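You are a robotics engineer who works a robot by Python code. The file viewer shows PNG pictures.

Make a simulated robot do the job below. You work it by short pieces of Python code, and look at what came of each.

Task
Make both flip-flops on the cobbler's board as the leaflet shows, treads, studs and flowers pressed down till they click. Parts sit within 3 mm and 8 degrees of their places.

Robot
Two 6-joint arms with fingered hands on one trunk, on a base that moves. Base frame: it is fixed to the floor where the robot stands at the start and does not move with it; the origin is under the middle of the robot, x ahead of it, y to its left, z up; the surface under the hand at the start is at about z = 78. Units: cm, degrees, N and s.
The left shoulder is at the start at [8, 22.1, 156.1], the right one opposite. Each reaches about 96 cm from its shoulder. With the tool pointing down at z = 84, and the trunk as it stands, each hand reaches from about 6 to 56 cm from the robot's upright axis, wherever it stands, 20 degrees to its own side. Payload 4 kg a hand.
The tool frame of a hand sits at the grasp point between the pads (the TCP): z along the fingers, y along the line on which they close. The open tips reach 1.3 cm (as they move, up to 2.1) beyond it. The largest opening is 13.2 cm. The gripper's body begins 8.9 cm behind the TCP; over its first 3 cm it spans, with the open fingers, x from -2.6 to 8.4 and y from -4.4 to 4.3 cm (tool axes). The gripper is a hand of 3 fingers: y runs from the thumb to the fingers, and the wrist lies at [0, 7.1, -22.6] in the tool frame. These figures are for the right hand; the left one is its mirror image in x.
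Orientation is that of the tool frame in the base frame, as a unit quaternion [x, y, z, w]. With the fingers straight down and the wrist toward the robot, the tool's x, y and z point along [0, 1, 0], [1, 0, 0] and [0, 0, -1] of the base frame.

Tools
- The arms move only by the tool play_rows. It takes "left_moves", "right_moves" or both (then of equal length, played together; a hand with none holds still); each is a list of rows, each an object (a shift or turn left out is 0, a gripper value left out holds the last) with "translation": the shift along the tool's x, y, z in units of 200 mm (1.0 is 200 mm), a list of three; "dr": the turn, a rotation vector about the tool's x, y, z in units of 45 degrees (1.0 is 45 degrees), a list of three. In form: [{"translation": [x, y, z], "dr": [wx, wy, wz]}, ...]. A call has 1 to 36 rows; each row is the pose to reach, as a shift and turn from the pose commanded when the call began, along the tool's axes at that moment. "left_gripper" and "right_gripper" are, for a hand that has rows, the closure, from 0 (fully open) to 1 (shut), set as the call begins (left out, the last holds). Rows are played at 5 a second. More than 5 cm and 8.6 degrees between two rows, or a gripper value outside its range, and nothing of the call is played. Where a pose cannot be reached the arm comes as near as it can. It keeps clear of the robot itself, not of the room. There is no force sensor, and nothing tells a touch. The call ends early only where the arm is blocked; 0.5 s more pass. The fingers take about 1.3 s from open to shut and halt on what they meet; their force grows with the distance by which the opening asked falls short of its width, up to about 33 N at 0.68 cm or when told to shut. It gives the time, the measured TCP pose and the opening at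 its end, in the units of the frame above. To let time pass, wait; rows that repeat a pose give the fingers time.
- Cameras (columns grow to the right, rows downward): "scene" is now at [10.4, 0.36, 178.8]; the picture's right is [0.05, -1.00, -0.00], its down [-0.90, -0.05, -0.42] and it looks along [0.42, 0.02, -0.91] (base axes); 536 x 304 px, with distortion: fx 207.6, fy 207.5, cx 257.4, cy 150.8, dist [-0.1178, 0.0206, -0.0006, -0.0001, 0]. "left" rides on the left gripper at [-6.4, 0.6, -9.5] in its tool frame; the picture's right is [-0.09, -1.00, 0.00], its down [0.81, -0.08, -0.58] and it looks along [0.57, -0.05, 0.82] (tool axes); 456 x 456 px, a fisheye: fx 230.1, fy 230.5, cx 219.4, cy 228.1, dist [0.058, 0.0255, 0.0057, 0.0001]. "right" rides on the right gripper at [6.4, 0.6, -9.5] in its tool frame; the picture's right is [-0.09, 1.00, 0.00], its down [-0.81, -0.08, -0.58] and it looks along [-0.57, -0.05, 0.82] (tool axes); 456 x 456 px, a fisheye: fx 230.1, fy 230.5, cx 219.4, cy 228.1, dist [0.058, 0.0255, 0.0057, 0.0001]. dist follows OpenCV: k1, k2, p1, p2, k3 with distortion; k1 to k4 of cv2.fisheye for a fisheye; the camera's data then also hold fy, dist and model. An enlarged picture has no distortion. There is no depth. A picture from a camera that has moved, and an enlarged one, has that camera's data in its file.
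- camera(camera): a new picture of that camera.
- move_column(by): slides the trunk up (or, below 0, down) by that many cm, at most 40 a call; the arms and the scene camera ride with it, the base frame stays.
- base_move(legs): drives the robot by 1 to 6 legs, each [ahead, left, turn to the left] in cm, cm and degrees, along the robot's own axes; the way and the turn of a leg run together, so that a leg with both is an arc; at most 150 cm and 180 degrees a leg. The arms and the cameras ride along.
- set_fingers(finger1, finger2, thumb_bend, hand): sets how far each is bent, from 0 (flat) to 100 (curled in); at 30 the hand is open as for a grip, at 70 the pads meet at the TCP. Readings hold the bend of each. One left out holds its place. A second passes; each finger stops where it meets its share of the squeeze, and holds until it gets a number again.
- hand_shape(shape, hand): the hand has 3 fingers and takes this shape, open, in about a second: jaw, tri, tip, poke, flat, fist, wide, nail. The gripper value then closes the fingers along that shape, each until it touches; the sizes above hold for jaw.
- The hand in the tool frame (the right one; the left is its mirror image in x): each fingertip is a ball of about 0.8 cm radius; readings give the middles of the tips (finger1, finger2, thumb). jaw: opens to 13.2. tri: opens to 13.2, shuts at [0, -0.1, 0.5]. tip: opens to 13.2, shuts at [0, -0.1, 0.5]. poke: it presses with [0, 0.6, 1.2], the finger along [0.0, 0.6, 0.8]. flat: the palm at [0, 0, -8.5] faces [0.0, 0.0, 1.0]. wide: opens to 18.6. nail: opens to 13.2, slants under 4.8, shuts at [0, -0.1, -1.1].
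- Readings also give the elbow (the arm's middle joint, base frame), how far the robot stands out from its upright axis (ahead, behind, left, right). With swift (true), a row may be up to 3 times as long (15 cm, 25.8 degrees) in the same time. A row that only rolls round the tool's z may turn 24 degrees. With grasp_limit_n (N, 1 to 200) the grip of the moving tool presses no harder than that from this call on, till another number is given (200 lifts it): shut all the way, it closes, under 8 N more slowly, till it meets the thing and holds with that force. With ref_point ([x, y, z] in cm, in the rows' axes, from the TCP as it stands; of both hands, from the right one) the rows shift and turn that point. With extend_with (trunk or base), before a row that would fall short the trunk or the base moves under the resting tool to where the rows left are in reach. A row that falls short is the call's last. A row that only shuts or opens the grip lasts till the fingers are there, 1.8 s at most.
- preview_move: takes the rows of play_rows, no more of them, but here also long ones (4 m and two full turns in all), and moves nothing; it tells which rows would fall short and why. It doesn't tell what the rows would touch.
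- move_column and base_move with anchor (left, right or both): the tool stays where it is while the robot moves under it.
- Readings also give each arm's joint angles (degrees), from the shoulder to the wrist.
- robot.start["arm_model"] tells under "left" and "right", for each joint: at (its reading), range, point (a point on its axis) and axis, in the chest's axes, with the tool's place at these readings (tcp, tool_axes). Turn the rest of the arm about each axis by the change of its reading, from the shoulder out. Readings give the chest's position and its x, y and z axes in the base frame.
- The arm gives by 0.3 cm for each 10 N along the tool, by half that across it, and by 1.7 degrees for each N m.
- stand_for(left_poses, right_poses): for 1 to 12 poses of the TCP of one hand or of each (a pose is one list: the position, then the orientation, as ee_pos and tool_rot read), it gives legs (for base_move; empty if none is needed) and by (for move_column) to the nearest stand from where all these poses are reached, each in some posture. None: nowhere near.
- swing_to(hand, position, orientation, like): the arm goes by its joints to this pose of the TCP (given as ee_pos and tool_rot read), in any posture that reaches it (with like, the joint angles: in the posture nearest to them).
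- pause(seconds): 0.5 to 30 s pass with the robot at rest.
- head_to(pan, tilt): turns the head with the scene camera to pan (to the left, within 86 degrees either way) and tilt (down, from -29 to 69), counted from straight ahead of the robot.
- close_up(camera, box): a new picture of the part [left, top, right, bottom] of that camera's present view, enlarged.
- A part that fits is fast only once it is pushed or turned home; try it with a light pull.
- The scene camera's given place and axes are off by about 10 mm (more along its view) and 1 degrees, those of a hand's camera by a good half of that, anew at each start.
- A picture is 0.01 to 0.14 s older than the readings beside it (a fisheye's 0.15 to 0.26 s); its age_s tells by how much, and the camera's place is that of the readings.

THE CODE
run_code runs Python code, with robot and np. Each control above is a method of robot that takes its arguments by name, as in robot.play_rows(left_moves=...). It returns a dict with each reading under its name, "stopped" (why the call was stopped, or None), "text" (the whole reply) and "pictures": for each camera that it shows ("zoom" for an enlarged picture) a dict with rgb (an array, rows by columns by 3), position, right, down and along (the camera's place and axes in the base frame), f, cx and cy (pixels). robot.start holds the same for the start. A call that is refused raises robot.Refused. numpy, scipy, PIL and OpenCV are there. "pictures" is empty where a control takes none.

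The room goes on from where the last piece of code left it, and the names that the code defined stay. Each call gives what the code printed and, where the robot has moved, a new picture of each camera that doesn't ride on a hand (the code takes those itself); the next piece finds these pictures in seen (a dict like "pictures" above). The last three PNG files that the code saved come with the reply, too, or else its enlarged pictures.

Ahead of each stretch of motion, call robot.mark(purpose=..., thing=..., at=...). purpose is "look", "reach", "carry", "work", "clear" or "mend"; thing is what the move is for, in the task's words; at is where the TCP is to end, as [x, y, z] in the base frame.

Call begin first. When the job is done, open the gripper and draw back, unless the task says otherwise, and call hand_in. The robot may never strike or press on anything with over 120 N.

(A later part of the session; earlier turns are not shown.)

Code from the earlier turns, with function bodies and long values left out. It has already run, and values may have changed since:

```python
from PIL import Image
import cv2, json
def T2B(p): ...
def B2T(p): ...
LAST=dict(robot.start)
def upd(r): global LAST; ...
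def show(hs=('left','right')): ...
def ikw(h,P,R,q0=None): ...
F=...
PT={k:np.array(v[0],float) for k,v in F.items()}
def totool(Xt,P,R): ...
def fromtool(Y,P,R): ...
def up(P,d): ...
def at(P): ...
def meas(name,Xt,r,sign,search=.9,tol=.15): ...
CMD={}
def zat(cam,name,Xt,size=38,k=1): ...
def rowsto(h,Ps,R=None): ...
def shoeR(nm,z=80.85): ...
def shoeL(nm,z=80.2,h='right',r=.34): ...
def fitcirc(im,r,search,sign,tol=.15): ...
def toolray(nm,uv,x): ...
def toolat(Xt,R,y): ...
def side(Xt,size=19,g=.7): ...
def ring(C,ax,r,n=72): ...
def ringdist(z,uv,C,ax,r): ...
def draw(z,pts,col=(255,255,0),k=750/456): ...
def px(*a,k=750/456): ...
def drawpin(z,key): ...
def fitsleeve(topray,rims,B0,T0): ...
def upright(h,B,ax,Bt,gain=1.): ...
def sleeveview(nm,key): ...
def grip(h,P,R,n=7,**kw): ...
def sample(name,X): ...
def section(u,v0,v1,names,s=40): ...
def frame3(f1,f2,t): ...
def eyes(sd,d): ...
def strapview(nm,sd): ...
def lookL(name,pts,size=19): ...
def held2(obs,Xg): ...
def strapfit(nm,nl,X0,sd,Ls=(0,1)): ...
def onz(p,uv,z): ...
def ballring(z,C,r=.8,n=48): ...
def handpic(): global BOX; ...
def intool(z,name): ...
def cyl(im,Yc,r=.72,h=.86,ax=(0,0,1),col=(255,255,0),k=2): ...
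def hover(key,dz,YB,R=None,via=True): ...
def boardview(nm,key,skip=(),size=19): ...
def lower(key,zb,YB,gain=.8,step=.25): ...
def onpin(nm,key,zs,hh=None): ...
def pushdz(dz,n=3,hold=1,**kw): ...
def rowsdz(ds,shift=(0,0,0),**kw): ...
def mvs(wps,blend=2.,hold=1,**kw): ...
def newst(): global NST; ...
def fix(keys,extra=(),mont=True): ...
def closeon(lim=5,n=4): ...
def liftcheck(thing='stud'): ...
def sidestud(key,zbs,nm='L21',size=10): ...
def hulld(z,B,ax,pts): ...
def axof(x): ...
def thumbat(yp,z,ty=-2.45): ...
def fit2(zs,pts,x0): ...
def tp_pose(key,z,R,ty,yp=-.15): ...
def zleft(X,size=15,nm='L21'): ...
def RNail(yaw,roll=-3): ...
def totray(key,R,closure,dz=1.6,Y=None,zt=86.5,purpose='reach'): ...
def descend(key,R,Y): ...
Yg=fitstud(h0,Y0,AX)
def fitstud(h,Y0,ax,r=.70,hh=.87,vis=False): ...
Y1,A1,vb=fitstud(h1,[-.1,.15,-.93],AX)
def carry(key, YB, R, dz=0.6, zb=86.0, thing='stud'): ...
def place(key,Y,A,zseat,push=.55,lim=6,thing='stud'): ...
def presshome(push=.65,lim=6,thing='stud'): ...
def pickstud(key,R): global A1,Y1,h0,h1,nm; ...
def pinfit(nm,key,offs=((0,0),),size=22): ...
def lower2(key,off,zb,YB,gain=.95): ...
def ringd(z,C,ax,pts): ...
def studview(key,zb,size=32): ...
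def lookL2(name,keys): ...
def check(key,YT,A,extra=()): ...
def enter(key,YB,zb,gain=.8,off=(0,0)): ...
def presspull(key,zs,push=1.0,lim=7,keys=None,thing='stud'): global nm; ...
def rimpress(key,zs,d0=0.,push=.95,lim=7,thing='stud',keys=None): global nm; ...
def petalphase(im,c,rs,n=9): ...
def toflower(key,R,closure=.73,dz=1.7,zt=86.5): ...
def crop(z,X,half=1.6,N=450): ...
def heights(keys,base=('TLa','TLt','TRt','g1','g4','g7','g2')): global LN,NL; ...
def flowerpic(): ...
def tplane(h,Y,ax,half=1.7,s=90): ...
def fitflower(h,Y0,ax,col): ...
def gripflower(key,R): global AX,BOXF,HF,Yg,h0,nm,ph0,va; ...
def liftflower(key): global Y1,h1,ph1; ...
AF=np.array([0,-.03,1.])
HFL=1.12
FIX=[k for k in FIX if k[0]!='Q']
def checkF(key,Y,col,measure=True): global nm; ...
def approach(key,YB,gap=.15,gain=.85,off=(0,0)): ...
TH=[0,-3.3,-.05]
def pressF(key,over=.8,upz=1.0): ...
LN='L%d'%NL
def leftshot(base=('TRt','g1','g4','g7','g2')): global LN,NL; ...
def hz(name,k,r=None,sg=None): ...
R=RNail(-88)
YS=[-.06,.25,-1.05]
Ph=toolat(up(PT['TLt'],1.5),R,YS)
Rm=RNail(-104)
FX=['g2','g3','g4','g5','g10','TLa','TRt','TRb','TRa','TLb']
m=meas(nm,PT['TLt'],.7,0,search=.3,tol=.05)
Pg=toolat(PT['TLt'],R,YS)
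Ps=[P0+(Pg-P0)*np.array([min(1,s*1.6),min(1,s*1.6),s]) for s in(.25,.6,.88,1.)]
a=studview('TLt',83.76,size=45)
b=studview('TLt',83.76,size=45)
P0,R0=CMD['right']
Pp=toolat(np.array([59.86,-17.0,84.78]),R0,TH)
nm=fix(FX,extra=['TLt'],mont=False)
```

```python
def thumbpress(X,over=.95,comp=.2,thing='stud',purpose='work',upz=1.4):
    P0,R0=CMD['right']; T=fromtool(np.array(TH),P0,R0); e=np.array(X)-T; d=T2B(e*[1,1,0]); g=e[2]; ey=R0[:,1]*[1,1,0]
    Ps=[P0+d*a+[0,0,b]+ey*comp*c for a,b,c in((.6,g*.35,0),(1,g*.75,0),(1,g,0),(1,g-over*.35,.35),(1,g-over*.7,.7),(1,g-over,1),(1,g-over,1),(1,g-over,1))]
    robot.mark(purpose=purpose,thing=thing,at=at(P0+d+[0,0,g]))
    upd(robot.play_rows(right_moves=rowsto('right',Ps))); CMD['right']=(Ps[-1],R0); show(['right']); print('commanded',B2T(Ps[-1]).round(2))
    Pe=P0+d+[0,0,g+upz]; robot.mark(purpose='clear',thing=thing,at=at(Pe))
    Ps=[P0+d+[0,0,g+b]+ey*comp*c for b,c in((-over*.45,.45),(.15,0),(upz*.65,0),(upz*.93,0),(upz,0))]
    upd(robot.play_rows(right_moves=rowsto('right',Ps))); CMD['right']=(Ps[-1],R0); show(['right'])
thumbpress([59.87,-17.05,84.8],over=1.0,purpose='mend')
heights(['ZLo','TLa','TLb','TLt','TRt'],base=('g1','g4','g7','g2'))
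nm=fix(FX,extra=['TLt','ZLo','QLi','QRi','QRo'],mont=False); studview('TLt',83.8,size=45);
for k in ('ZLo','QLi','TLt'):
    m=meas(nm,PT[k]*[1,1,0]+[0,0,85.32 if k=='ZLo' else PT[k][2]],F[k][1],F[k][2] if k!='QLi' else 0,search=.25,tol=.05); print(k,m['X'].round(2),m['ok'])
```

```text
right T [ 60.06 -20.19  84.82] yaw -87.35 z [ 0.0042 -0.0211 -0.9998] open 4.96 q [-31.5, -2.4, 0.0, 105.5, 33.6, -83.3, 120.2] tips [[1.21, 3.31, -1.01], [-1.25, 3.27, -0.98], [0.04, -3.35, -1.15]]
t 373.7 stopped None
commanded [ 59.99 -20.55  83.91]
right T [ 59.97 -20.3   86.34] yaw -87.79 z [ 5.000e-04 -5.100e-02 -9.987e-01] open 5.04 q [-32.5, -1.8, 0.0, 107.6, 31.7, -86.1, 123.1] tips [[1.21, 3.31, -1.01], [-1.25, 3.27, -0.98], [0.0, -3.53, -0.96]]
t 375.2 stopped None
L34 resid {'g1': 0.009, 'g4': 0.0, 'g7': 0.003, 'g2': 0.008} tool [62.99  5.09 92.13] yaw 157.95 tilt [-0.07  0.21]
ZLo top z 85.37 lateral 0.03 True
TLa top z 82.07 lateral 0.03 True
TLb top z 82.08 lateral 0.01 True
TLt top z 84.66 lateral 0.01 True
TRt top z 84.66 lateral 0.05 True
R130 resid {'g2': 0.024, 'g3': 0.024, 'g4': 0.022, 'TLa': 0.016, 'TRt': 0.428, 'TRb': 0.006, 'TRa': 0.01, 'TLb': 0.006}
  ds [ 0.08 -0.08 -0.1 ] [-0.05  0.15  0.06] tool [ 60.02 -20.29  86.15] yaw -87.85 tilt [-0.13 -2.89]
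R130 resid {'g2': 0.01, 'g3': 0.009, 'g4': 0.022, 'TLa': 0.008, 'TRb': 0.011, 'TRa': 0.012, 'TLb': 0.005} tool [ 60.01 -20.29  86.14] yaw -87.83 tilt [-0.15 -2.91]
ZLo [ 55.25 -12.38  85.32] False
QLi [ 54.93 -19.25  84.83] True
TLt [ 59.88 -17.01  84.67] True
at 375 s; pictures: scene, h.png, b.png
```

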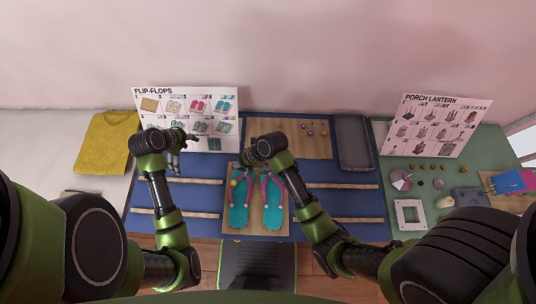

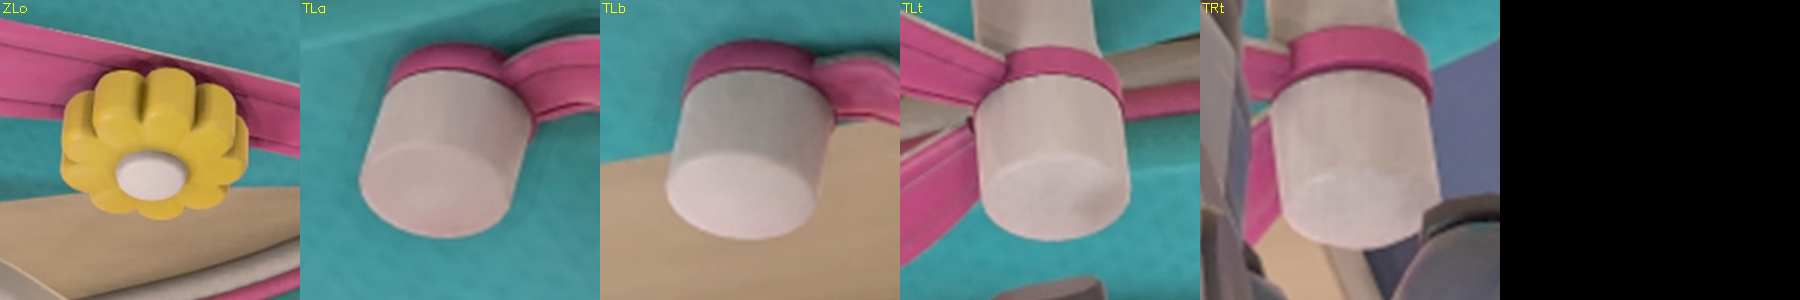

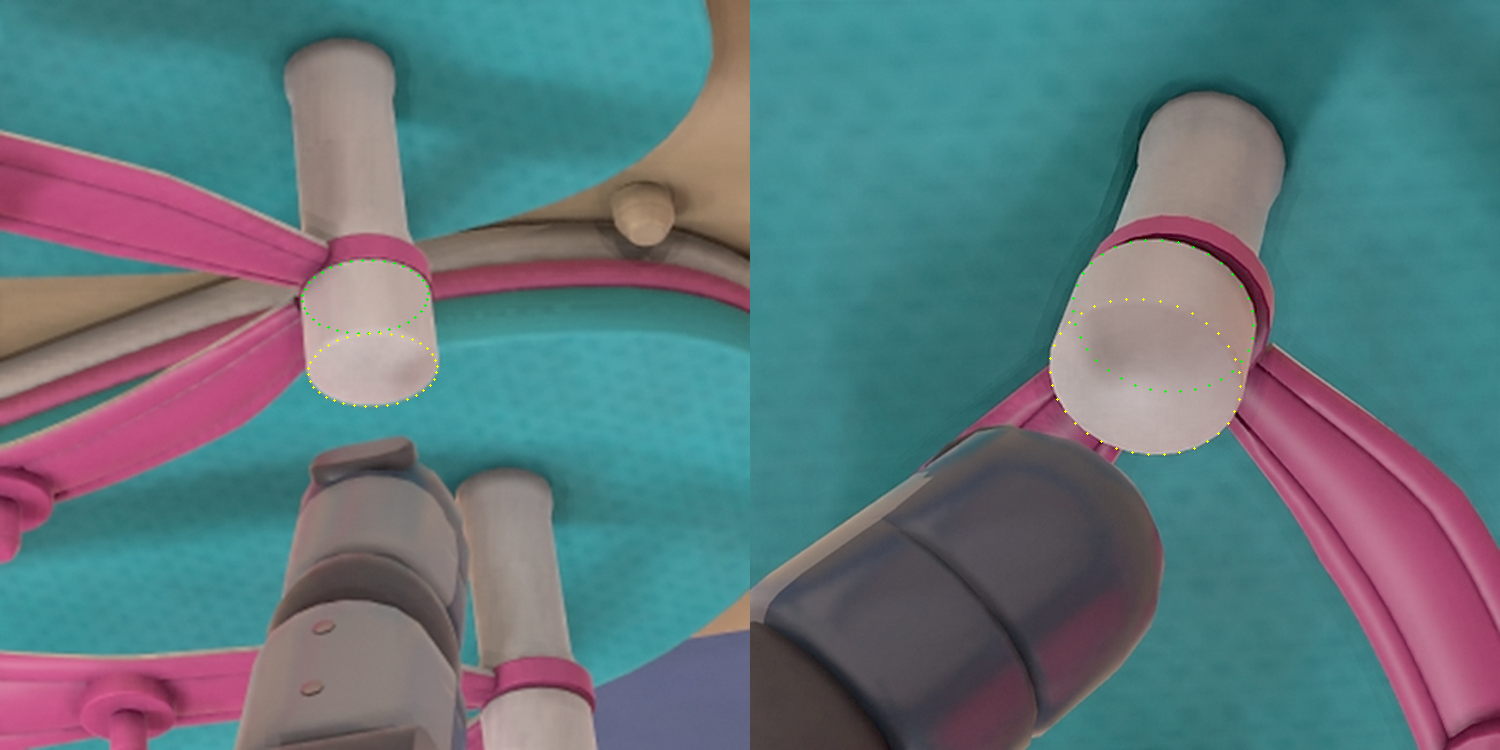

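```python
PT['QLi'][:2]=[54.93,-19.24]; PT['QLo'][:2]+=[-.01,-.1]; PT['ZLo']=np.array([55.31,-12.71,85.32])
R=RNail(-90)
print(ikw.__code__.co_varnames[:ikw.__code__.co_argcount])
nm=toflower('fp2',R)
```

```text
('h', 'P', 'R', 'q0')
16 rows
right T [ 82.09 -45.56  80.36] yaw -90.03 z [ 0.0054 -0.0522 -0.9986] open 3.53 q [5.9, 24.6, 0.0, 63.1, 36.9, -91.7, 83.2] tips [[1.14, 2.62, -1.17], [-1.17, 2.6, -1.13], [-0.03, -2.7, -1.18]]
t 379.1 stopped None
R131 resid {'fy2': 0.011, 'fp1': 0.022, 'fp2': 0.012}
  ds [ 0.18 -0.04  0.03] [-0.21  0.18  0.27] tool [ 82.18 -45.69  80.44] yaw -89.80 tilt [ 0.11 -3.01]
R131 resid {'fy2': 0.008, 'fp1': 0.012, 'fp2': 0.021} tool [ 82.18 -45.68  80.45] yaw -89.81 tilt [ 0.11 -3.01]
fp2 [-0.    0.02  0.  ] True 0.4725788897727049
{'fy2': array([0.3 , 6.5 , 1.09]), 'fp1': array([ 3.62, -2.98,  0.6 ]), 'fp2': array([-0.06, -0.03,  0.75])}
at 379 s; pictures: scene, m.png, b.png
```

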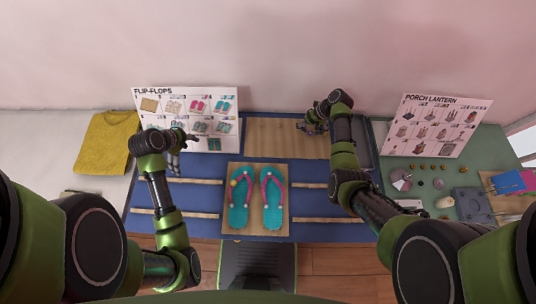

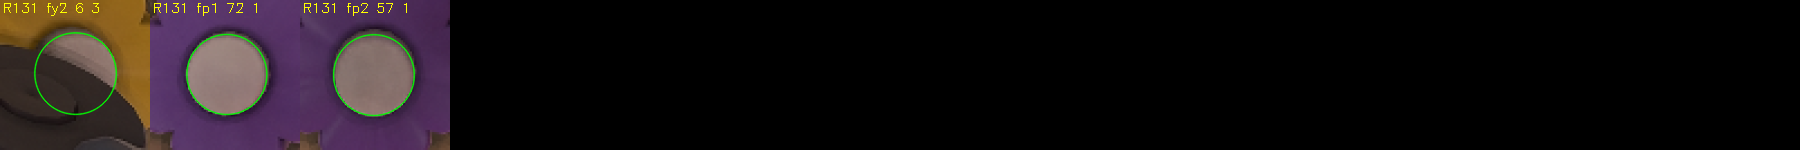

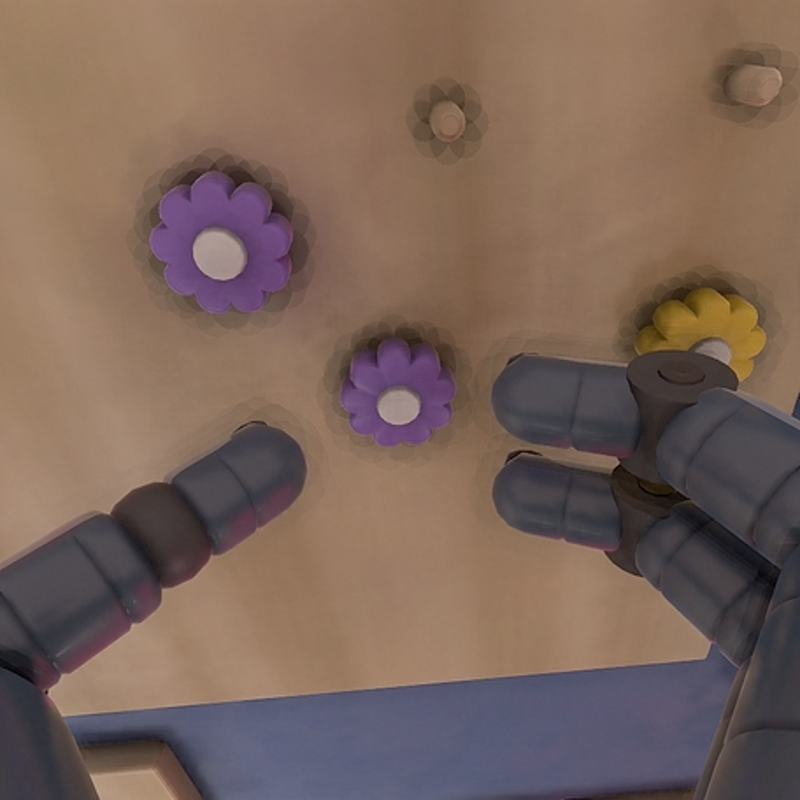

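```python
gripflower('fp2',R); print(Yg,LAST['right_opening'])
```

```text
right T [ 82.08 -45.49  78.53] yaw -90.03 z [ 0.0062 -0.0483 -0.9988] open 3.57 q [5.9, 25.4, 0.0, 58.4, 37.1, -88.7, 80.8] tips [[1.14, 2.62, -1.17], [-1.17, 2.6, -1.13], [-0.06, -2.6, -1.34]]
t 380.2 stopped None
right T [ 82.04 -45.51  78.42] yaw -90.03 z [ 0.0058 -0.0503 -0.9987] open 1.93 q [5.8, 25.4, 0.0, 58.4, 37.0, -88.6, 80.8] tips [[1.25, 1.58, -1.16], [-1.17, 1.51, -1.16], [-0.02, -1.91, -1.28]]
t 381.9 stopped None
R132 resid {'fy2': 0.01, 'fp1': 0.013}
  ds [0.09 0.07 0.03] [-0.21  0.24  0.09] tool [ 82.14 -45.52  78.52] yaw -89.86 tilt [ 0.15 -2.83]
R132 resid {'fy2': 0.004, 'fp1': 0.004} tool [ 82.14 -45.52  78.53] yaw -89.81 tilt [ 0.16 -2.81]
deficit [-0.    0.11  0.17]
flower top [-0.06  0.08 -1.16] r 0.460 petal at 2.1 deg from tool x toward y amp 0.20
[-0.05875839  0.08058737 -1.16215611] 1.93
at 382 s; pictures: scene, a.png
```

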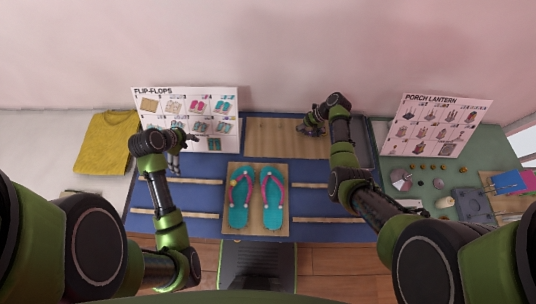

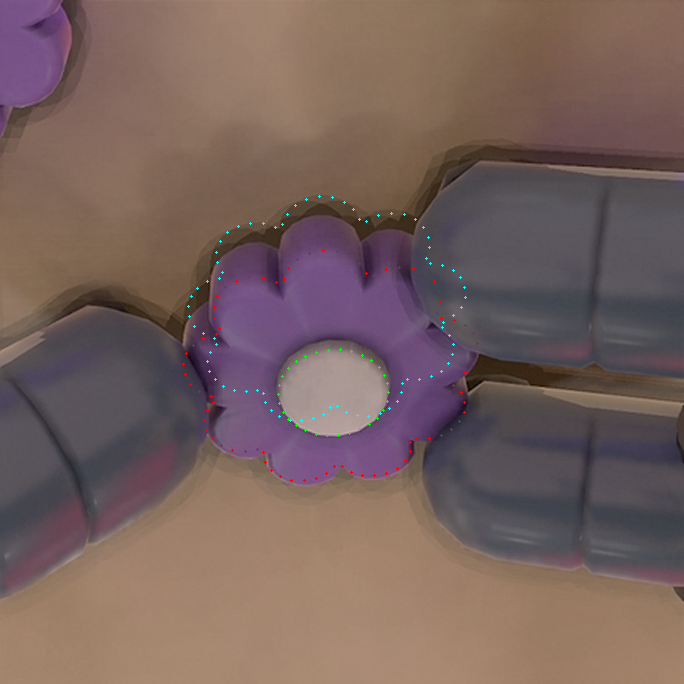

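```python
liftflower('fp2'); print(Y1,ph1)
```

```text
right T [ 82.1  -45.55  79.56] yaw -90.03 z [ 0.0058 -0.0503 -0.9987] open 1.83 q [5.8, 24.9, 0.0, 61.3, 36.9, -90.5, 82.2] tips [[1.25, 1.58, -1.16], [-1.22, 1.56, -0.91], [-0.04, -1.89, -1.26]]
t 383.5 stopped None
flower top [-0.04  0.06 -1.09] r 0.461 petal at 2.0 deg from tool x toward y amp 0.22
[-0.04260052  0.06040378 -1.09215611] 1.9574268179600476
at 384 s; pictures: scene, a.png
```

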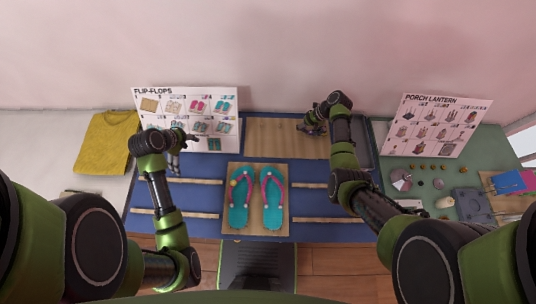

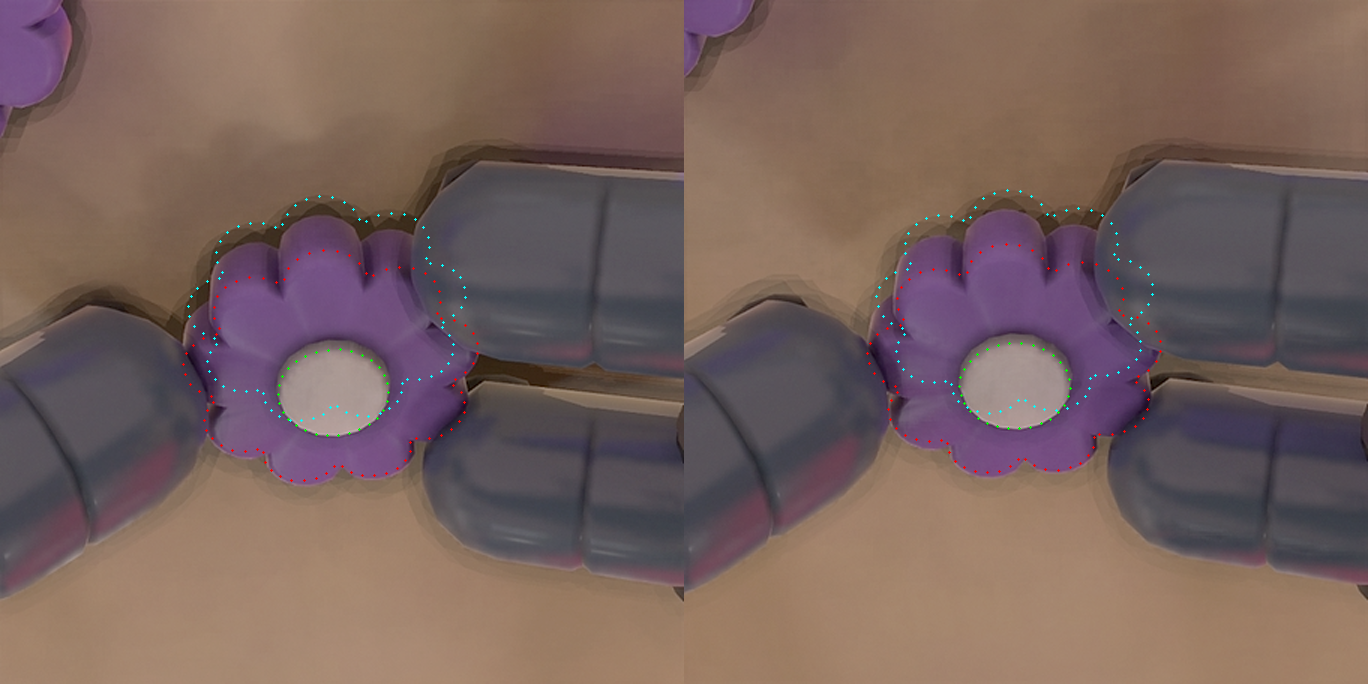

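```python
R=RNail(-108,-2)
carry('QLi',Y1+HFL*AF,R,dz=2.1,zb=86.5,thing='flower')
Y2=checkF('QLi',Y1,'p')
```

```text
17 rows
right T [ 55.06 -18.93  86.7 ] yaw -108.43 z [-0.0118 -0.0362 -0.9993] open 1.83 q [-41.2, -9.3, 0.0, 115.8, 19.2, -73.6, 149.0] tips [[1.25, 1.58, -1.16], [-1.22, 1.56, -0.91], [-0.04, -1.89, -1.26]]
t 387.2 stopped None
R133 resid {'g3': 0.014, 'g4': 0.016, 'g5': 0.109, 'TLt': 0.008, 'TLa': 0.019, 'TRt': 0.015, 'TRb': 0.028, 'TLb': 0.006}
  ds [ 0.07 -0.08  0.08] [-0.09 -0.13 -0.07] tool [ 55.07 -19.01  86.72] yaw -108.49 tilt [-0.59 -2.08]
R133 resid {'g2': 0.059, 'g3': 0.015, 'g4': 0.017, 'TLt': 0.007, 'TLa': 0.013, 'TRt': 0.014, 'TRb': 0.026, 'TLb': 0.003} tool [ 55.07 -19.    86.71] yaw -108.50 tilt [-0.63 -2.15]
flower top [-0.03  0.06 -1.09] r 0.449 petal at 1.8 deg from tool x toward y amp 0.09
bottom [ 55.03 -19.02  86.68] err [0.1  0.22 1.85] petal phase 19.7
peg [-0.04 -0.02  0.  ] False 0.14
at 387 s; pictures: scene, m.png, b.png
```

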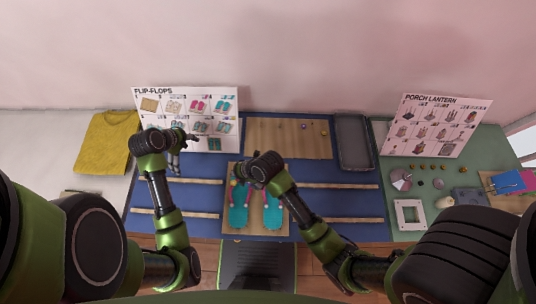

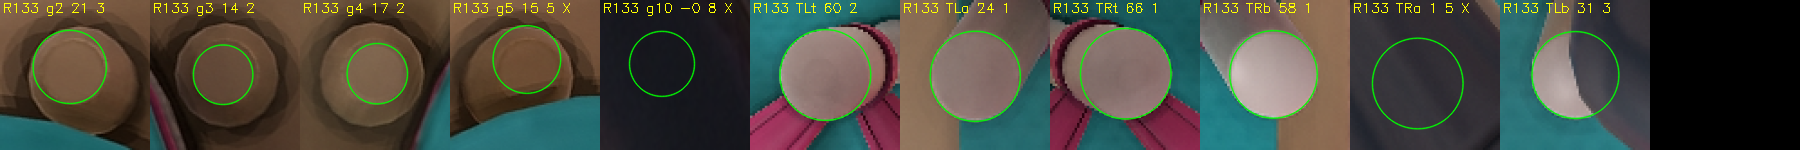

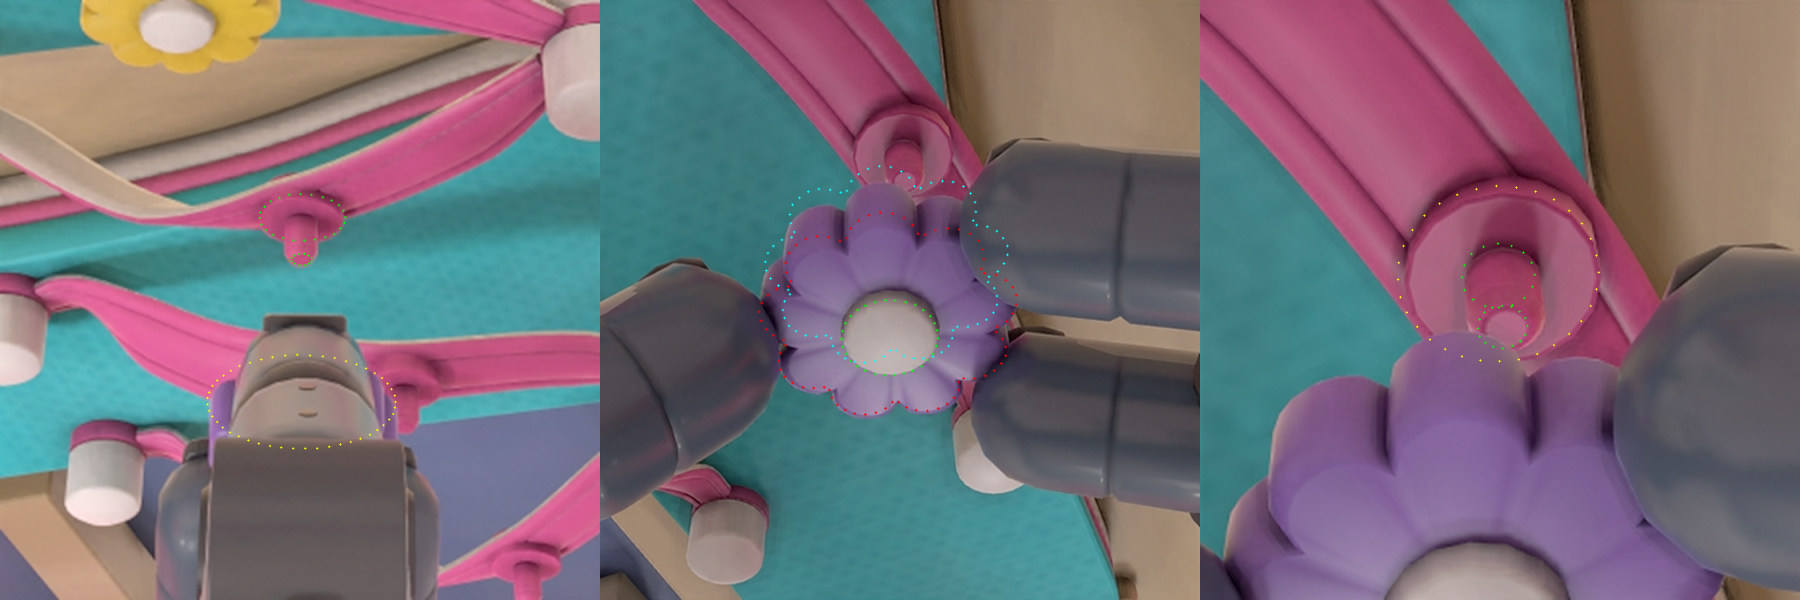

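```python
PT['QLi'][:2]+=[-.02,-.015]
approach('QLi',Y2+HFL*AF,gap=.2); Y2=checkF('QLi',Y2,'p',measure=False)
```

```text
right T [ 54.85 -19.23  85.01] yaw -108.43 z [-0.0118 -0.0362 -0.9993] open 1.83 q [-41.0, -10.0, 0.0, 113.7, 19.7, -71.1, 147.8] tips [[1.25, 1.58, -1.16], [-1.22, 1.56, -0.91], [-0.04, -1.89, -1.26]]
t 388.5 stopped None
R134 resid {'g2': 0.056, 'g3': 0.018, 'g4': 0.017, 'g10': 0.16, 'TLt': 0.008, 'TLa': 0.025, 'TRt': 0.023, 'TRb': 0.02, 'TLb': 0.016}
  ds [-0.05 -0.01  0.03] [-0.09  0.07 -0.12] tool [ 54.99 -19.22  85.11] yaw -108.50 tilt [-0.73 -2.08]
R134 resid {'g2': 0.051, 'g3': 0.022, 'g4': 0.017, 'TLt': 0.002, 'TLa': 0.013, 'TRt': 0.024, 'TRb': 0.032, 'TLb': 0.007} tool [ 54.99 -19.22  85.11] yaw -108.51 tilt [-0.74 -2.07]
flower top [-0.03  0.06 -1.09] r 0.448 petal at 1.6 deg from tool x toward y amp 0.13
bottom [ 54.95 -19.23  85.08] err [0.04 0.02 0.25] petal phase 19.9
at 389 s; pictures: scene, m.png, b.png
```

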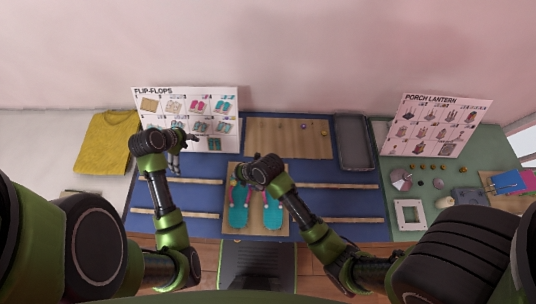

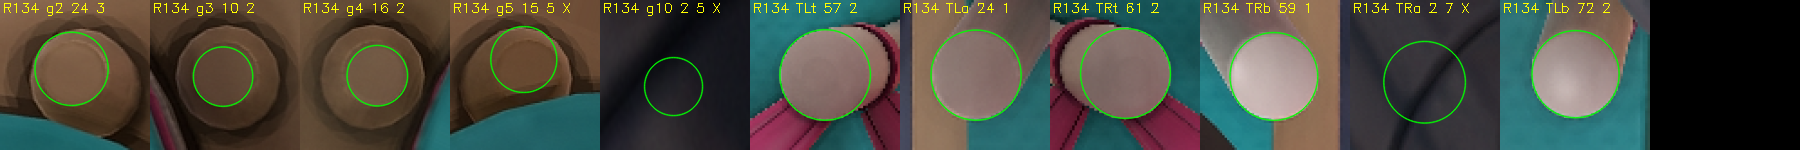

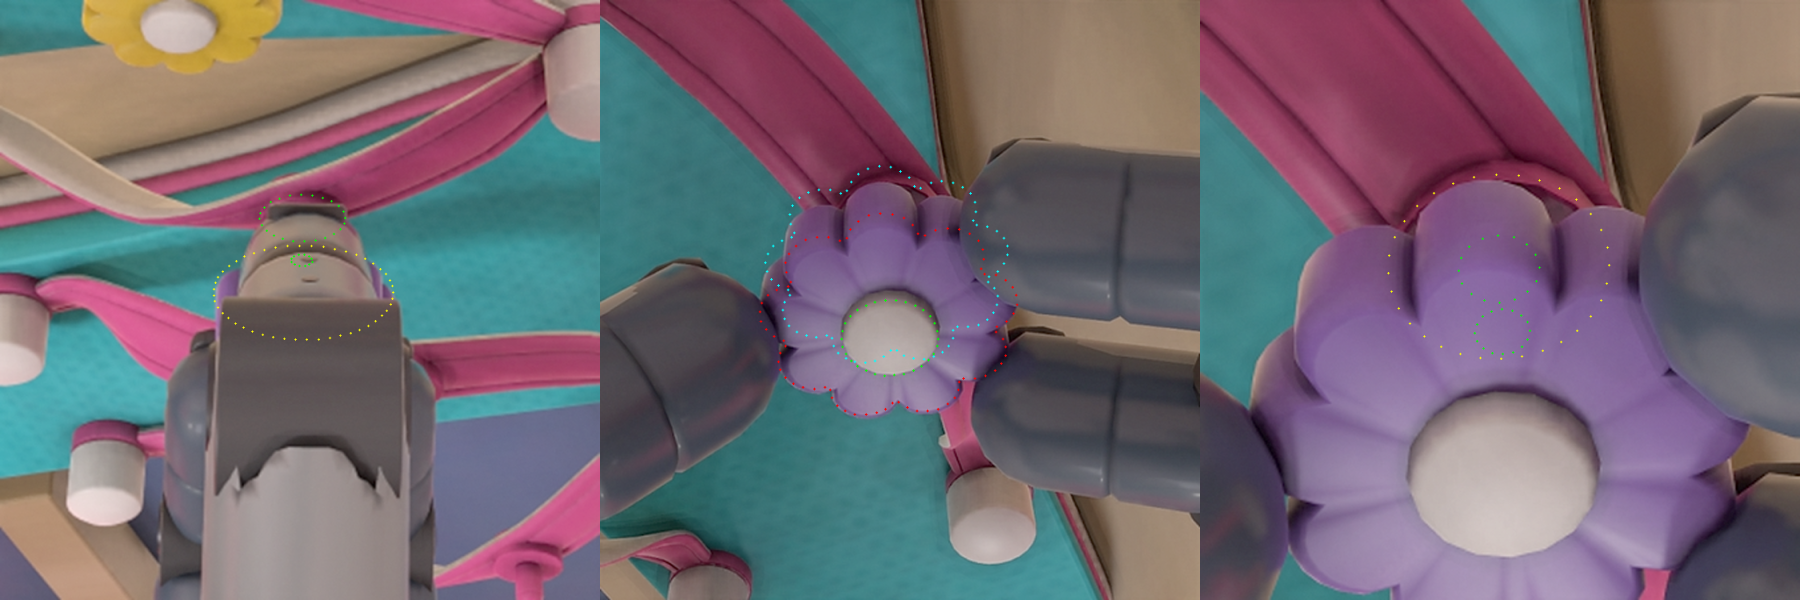

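```python
enter('QLi',Y2+HFL*AF,84.36,gain=.9); Y2=checkF('QLi',Y2,'p',measure=False)
```

```text
right T [ 54.89 -19.26  84.39] yaw -108.43 z [-0.0118 -0.0362 -0.9993] open 1.83 q [-41.0, -10.1, 0.0, 112.6, 19.8, -69.9, 147.4] tips [[1.25, 1.58, -1.16], [-1.22, 1.56, -0.91], [-0.04, -1.89, -1.26]]
t 389.9 stopped None
R135 resid {'g2': 0.046, 'g3': 0.022, 'g4': 0.015, 'TLt': 0.004, 'TLa': 0.009, 'TRt': 0.022, 'TRb': 0.025, 'TLb': 0.012}
  ds [0.02 0.02 0.07] [-0.02  0.01 -0.08] tool [ 54.99 -19.16  84.45] yaw -108.47 tilt [-0.7 -2. ]
R135 resid {'g2': 0.05, 'g3': 0.022, 'g4': 0.012, 'TLt': 0.002, 'TLa': 0.007, 'TRt': 0.025, 'TRb': 0.028, 'TLb': 0.011} tool [ 55.   -19.16  84.45] yaw -108.48 tilt [-0.7 -2. ]
flower top [-0.04  0.06 -1.09] r 0.443 petal at 1.0 deg from tool x toward y amp 0.13
bottom [ 54.95 -19.18  84.43] err [ 0.04  0.08 -0.41] petal phase 20.5
at 390 s; pictures: scene, m.png, b.png
```

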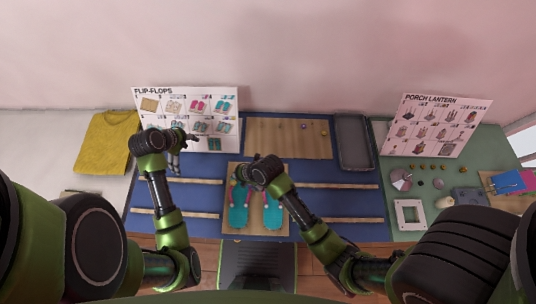

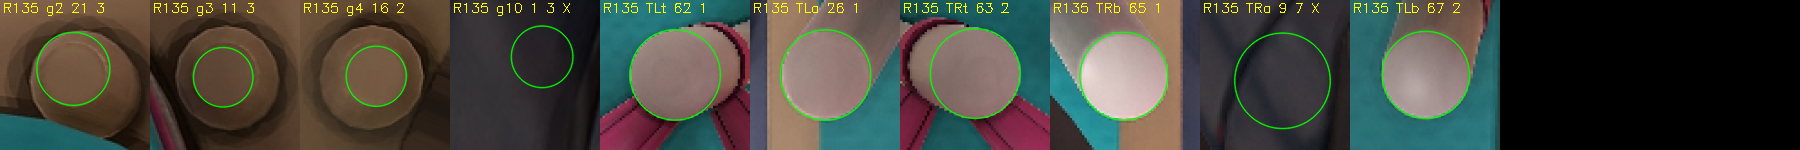

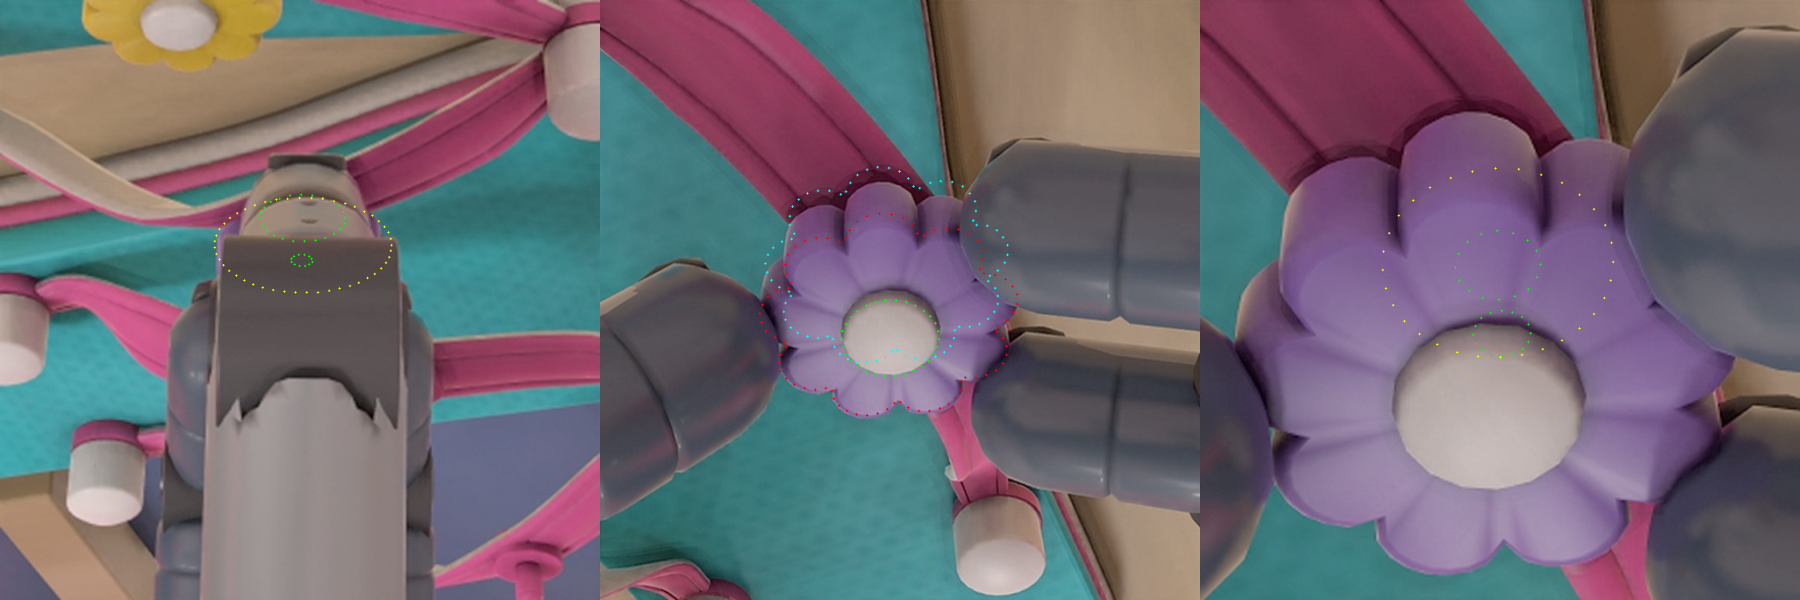

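```python
FN=np.array([1.2,3.2,-.05]); THn=np.array(TH)
def pairpose(A,B,roll=0.):
    d=B-A; yaw=np.degrees(np.arctan2(d[1],d[0]))-np.degrees(np.arctan2(FN[0],FN[1]-THn[1])); R=RNail(yaw,roll)
    return toolat((A+B)/2,R,(FN+THn)/2),R,yaw
PT['ZLi']=np.array([54.94,-19.22,85.43]); F['ZLi']=(None,.46,-1); PT['ZLo']=np.array([55.31,-12.69,85.32])
Pp,R,yaw=pairpose(PT['ZLo'],PT['ZLi']); print(yaw,fromtool(THn,Pp,R).round(2),fromtool(FN,Pp,R).round(2))
P0,R0=CMD['right']
robot.mark(purpose='clear',thing='flower',at=at(up(P0,2.)))
rowsdz([-.08,-.08,-.03],right_gripper=.72,grasp_limit_n=200)
robot.mark(purpose='reach',thing='flower',at=at(up(Pp,1.1)))
mvs([(up(P0,2.3),R0,1.5),(up(Pp,1.45),R,2.),(up(Pp,1.1),R,.35)],blend=.9,right_gripper=.62)
nm=fix(FIX,extra=['ZLo','ZLi'])
for k in('ZLo','ZLi'):
    m=meas(nm,PT[k],.46,-1,search=.3,tol=.05); print(k,m and ((m['X']-PT[k]).round(2),m['ok'],round(m['r'],3)))
heights(['ZLo','ZLi'],base=('g1','g4','g7','g2','TLt','TLa'))
print('nails',fromtool(THn,*CMD['right']).round(2),fromtool(FN,*CMD['right']).round(2))
def pairview(a,b):
    c=(PT[a]+PT[b])/2; zl=zleft(up(c,.3),size=38,nm=LN); zr_=zat('right',nm,c,size=100)
    for z in(zl,zr_):
        for y in(THn,FN): draw(z,[fromtool(y+[s,0,0],*CMD['right']) for s in np.linspace(-.5,.5,7)],(0,255,0))
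    Image.fromarray(np.hstack([cv2.resize(x['big'],(850,850),interpolation=cv2.INTER_AREA) for x in(zl,zr_)])).save('b.png')
pairview('ZLo','ZLi')
```

```text
-103.70290983715628 [ 55.31 -12.66  85.38] [ 54.94 -19.25  85.38]
right T [ 55.06 -19.22  84.26] yaw -108.43 z [-0.0118 -0.0362 -0.9993] open 3.65 q [-41.1, -10.2, 0.0, 112.3, 19.8, -69.6, 147.3] tips [[1.18, 2.65, -1.03], [-1.14, 2.75, -1.02], [0.02, -2.7, -1.16]]
t 391.4 stopped None
8 rows
right T [ 54.46 -15.78  86.37] yaw -103.83 z [-0.0025 -0.0013 -1.    ] open 5.05 q [-44.6, -7.4, 0.0, 113.1, 21.1, -71.6, 147.4] tips [[1.18, 3.23, -1.0], [-1.24, 3.31, -0.85], [0.03, -3.43, -1.06]]
t 393.2 stopped None
R136 resid {'g3': 0.015, 'g4': 0.009, 'TLt': 0.006, 'TLa': 0.022, 'TRt': 0.025, 'TRb': 0.008, 'TLb': 0.049}
  ds [-0.07 -0.1  -0.01] [ 0.03 -0.06  0.02] tool [ 54.49 -15.8   86.5 ] yaw -103.94 tilt [-0.02 -0.23]
R136 resid {'g3': 0.015, 'g4': 0.012, 'TLt': 0.003, 'TLa': 0.01, 'TRt': 0.026, 'TRb': 0.015} tool [ 54.5  -15.79  86.5 ] yaw -103.96 tilt [ 0.01 -0.26]
ZLo (array([ 0.01, -0.  ,  0.  ]), np.True_, np.float64(0.453))
ZLi (array([0.02, 0.02, 0.  ]), np.True_, np.float64(0.468))
L35 resid {'g1': 0.006, 'g7': 0.012, 'g2': 0.012, 'TLt': 0.006, 'TLa': 0.056} tool [63.    5.09 92.11] yaw 157.94 tilt [-0.07  0.25]
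ZLo top z 85.31 lateral 0.03 True
ZLi top z 85.42 lateral 0.02 True
nails [ 55.29 -12.59  86.54] [ 54.89 -19.19  86.57]
at 393 s; pictures: scene, m.png, h.png, b.png
```

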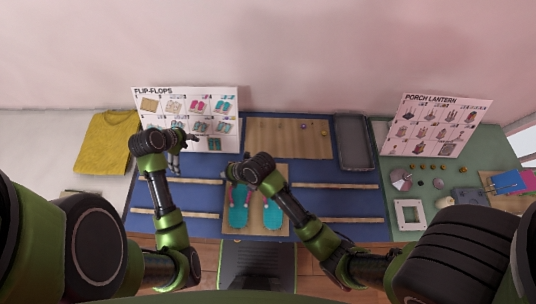

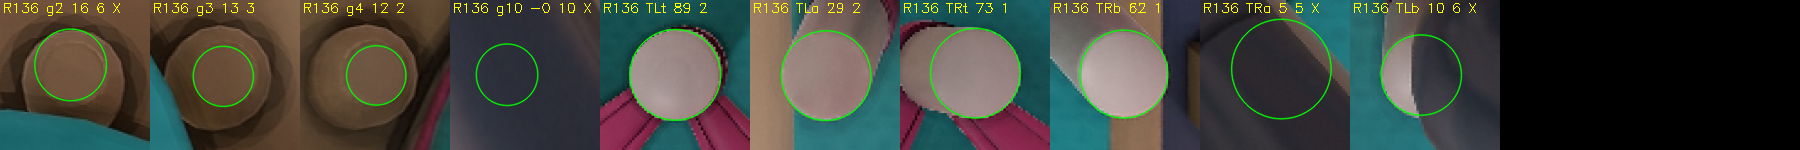

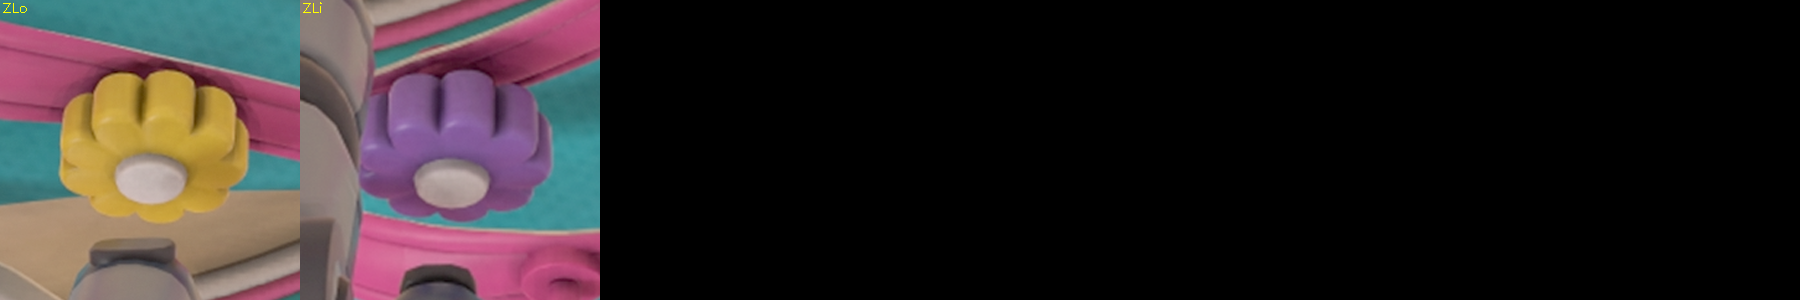

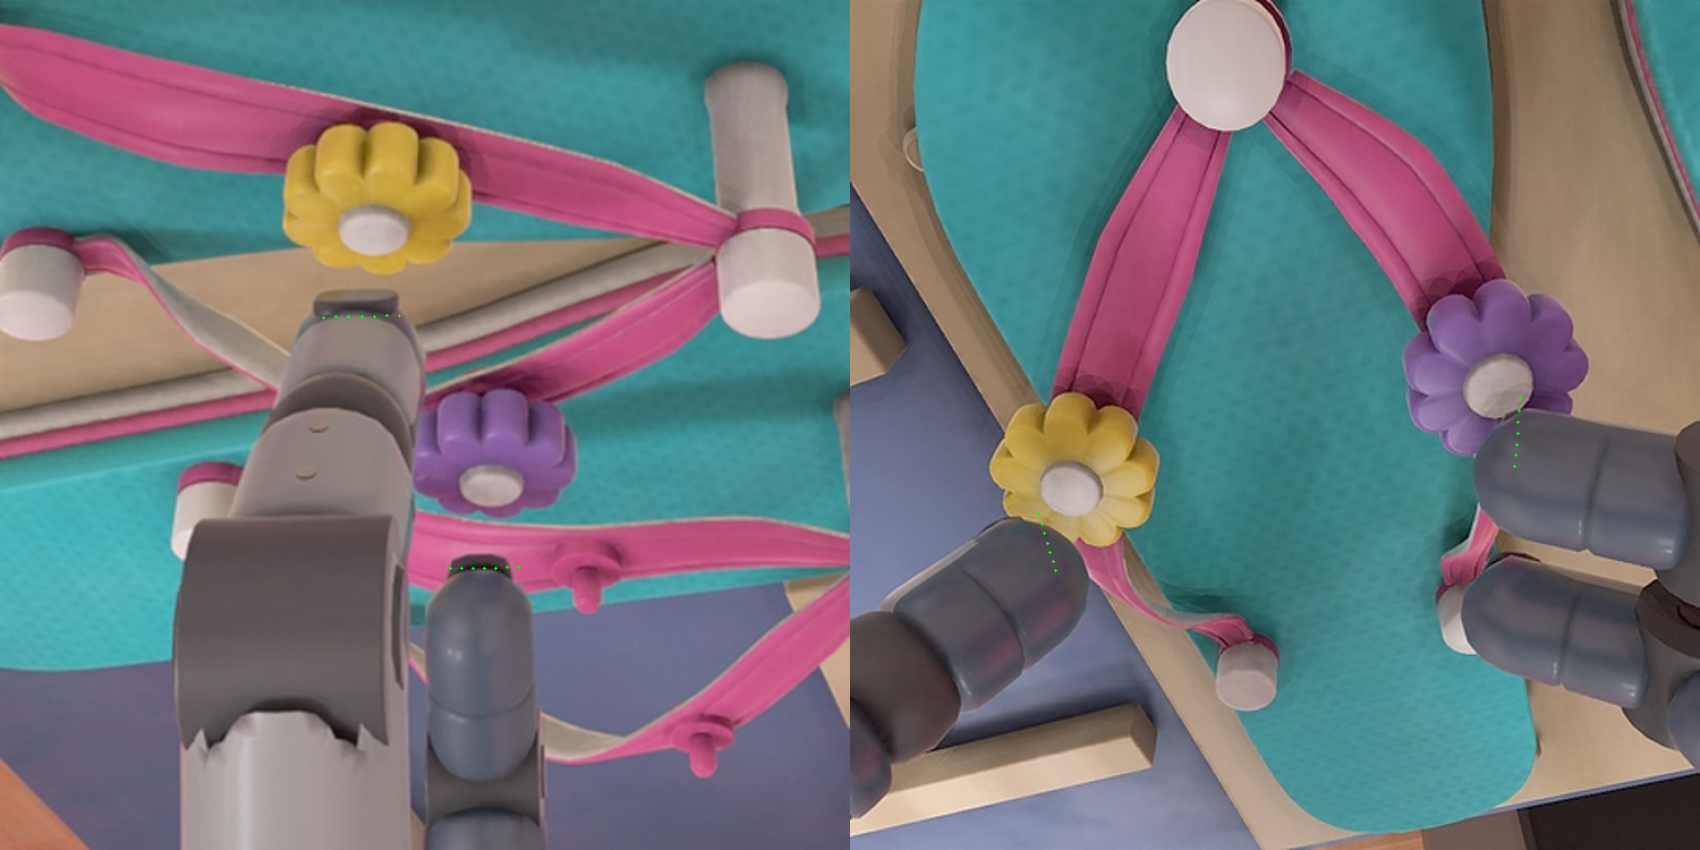

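```python
PT['ZLo'][:2]+=[.01,0]; PT['ZLi'][:2]+=[.02,.02]
THn=np.array([0,-3.25,.15]); FN=np.array([1.2,3.15,.15])
P0,R0=CMD['right']; mid=fromtool((THn+FN)/2,P0,R0); e=(PT['ZLo']+PT['ZLi'])/2-mid; print(e.round(2))
d=T2B(e*[1,1,0]); Ps=[P0+d*a+[0,0,b] for a,b in((.5,-.15),(1,-.4),(1,-.58),(1,-.62),(1,-.62))]
robot.mark(purpose='reach',thing='flower',at=at(Ps[-1]))
upd(robot.play_rows(right_moves=rowsto('right',Ps),right_gripper=.65)); CMD['right']=(Ps[-1],R0); show(['right'])
nm=fix(FIX,extra=['ZLo','ZLi'],mont=False); heights(['ZLo','ZLi'],base=('g1','g4','g7','g2','TLt','TLa'))
print('nails',fromtool(THn,*CMD['right']).round(2),fromtool(FN,*CMD['right']).round(2))
def nailview(a,b):
    ims=[]
    for k,y in((a,THn),(b,FN)):
        for z in(zleft(up(PT[k],.2),size=14,nm=LN),zat('right',nm,up(PT[k],.2),size=38)):
            draw(z,[fromtool(y+[s,0,0],*CMD['right']) for s in np.linspace(-.5,.5,7)],(0,255,0)); draw(z,[PT[k]],(255,0,0))
            im=z['big']; H=im.shape[0]; im=im[H//5:-H//5,H//5:-H//5]; ims.append(cv2.resize(im,(470,470),interpolation=cv2.INTER_CUBIC))
    Image.fromarray(np.hstack(ims)).save('b.png')
nailview('ZLo','ZLi')
```

```text
[ 0.05 -0.05 -0.98]
right T [ 54.61 -15.89  85.56] yaw -103.94 z [-0.0025 -0.0012 -1.    ] open 4.58 q [-44.4, -7.6, 0.0, 112.0, 21.3, -70.5, 146.7] tips [[1.21, 3.07, -1.09], [-1.18, 3.01, -1.15], [0.04, -3.17, -1.13]]
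t 394.2 stopped None
R137 resid {'g3': 0.016, 'g4': 0.011, 'TLt': 0.006, 'TLa': 0.005, 'TRt': 0.022, 'TRb': 0.011}
  ds [ 0.06 -0.08  0.16] [-0.06 -0.1   0.01] tool [ 54.54 -15.91  85.76] yaw -103.95 tilt [-0.03 -0.26]
R137 resid {'g3': 0.018, 'g4': 0.009, 'TLt': 0.005, 'TLa': 0.008, 'TRt': 0.02, 'TRb': 0.01, 'TLb': 0.143} tool [ 54.54 -15.91  85.75] yaw -103.92 tilt [-0.01 -0.27]
L36 resid {'g1': 0.005, 'g7': 0.012, 'g2': 0.012, 'TLt': 0.006, 'TLa': 0.054} tool [63.    5.09 92.11] yaw 157.94 tilt [-0.07  0.25]
ZLo top z 85.31 lateral 0.02 True
ZLi top z 85.43 lateral 0.02 True
nails [ 55.32 -12.76  85.59] [ 54.94 -19.26  85.62]
at 394 s; pictures: scene, h.png, b.png
```

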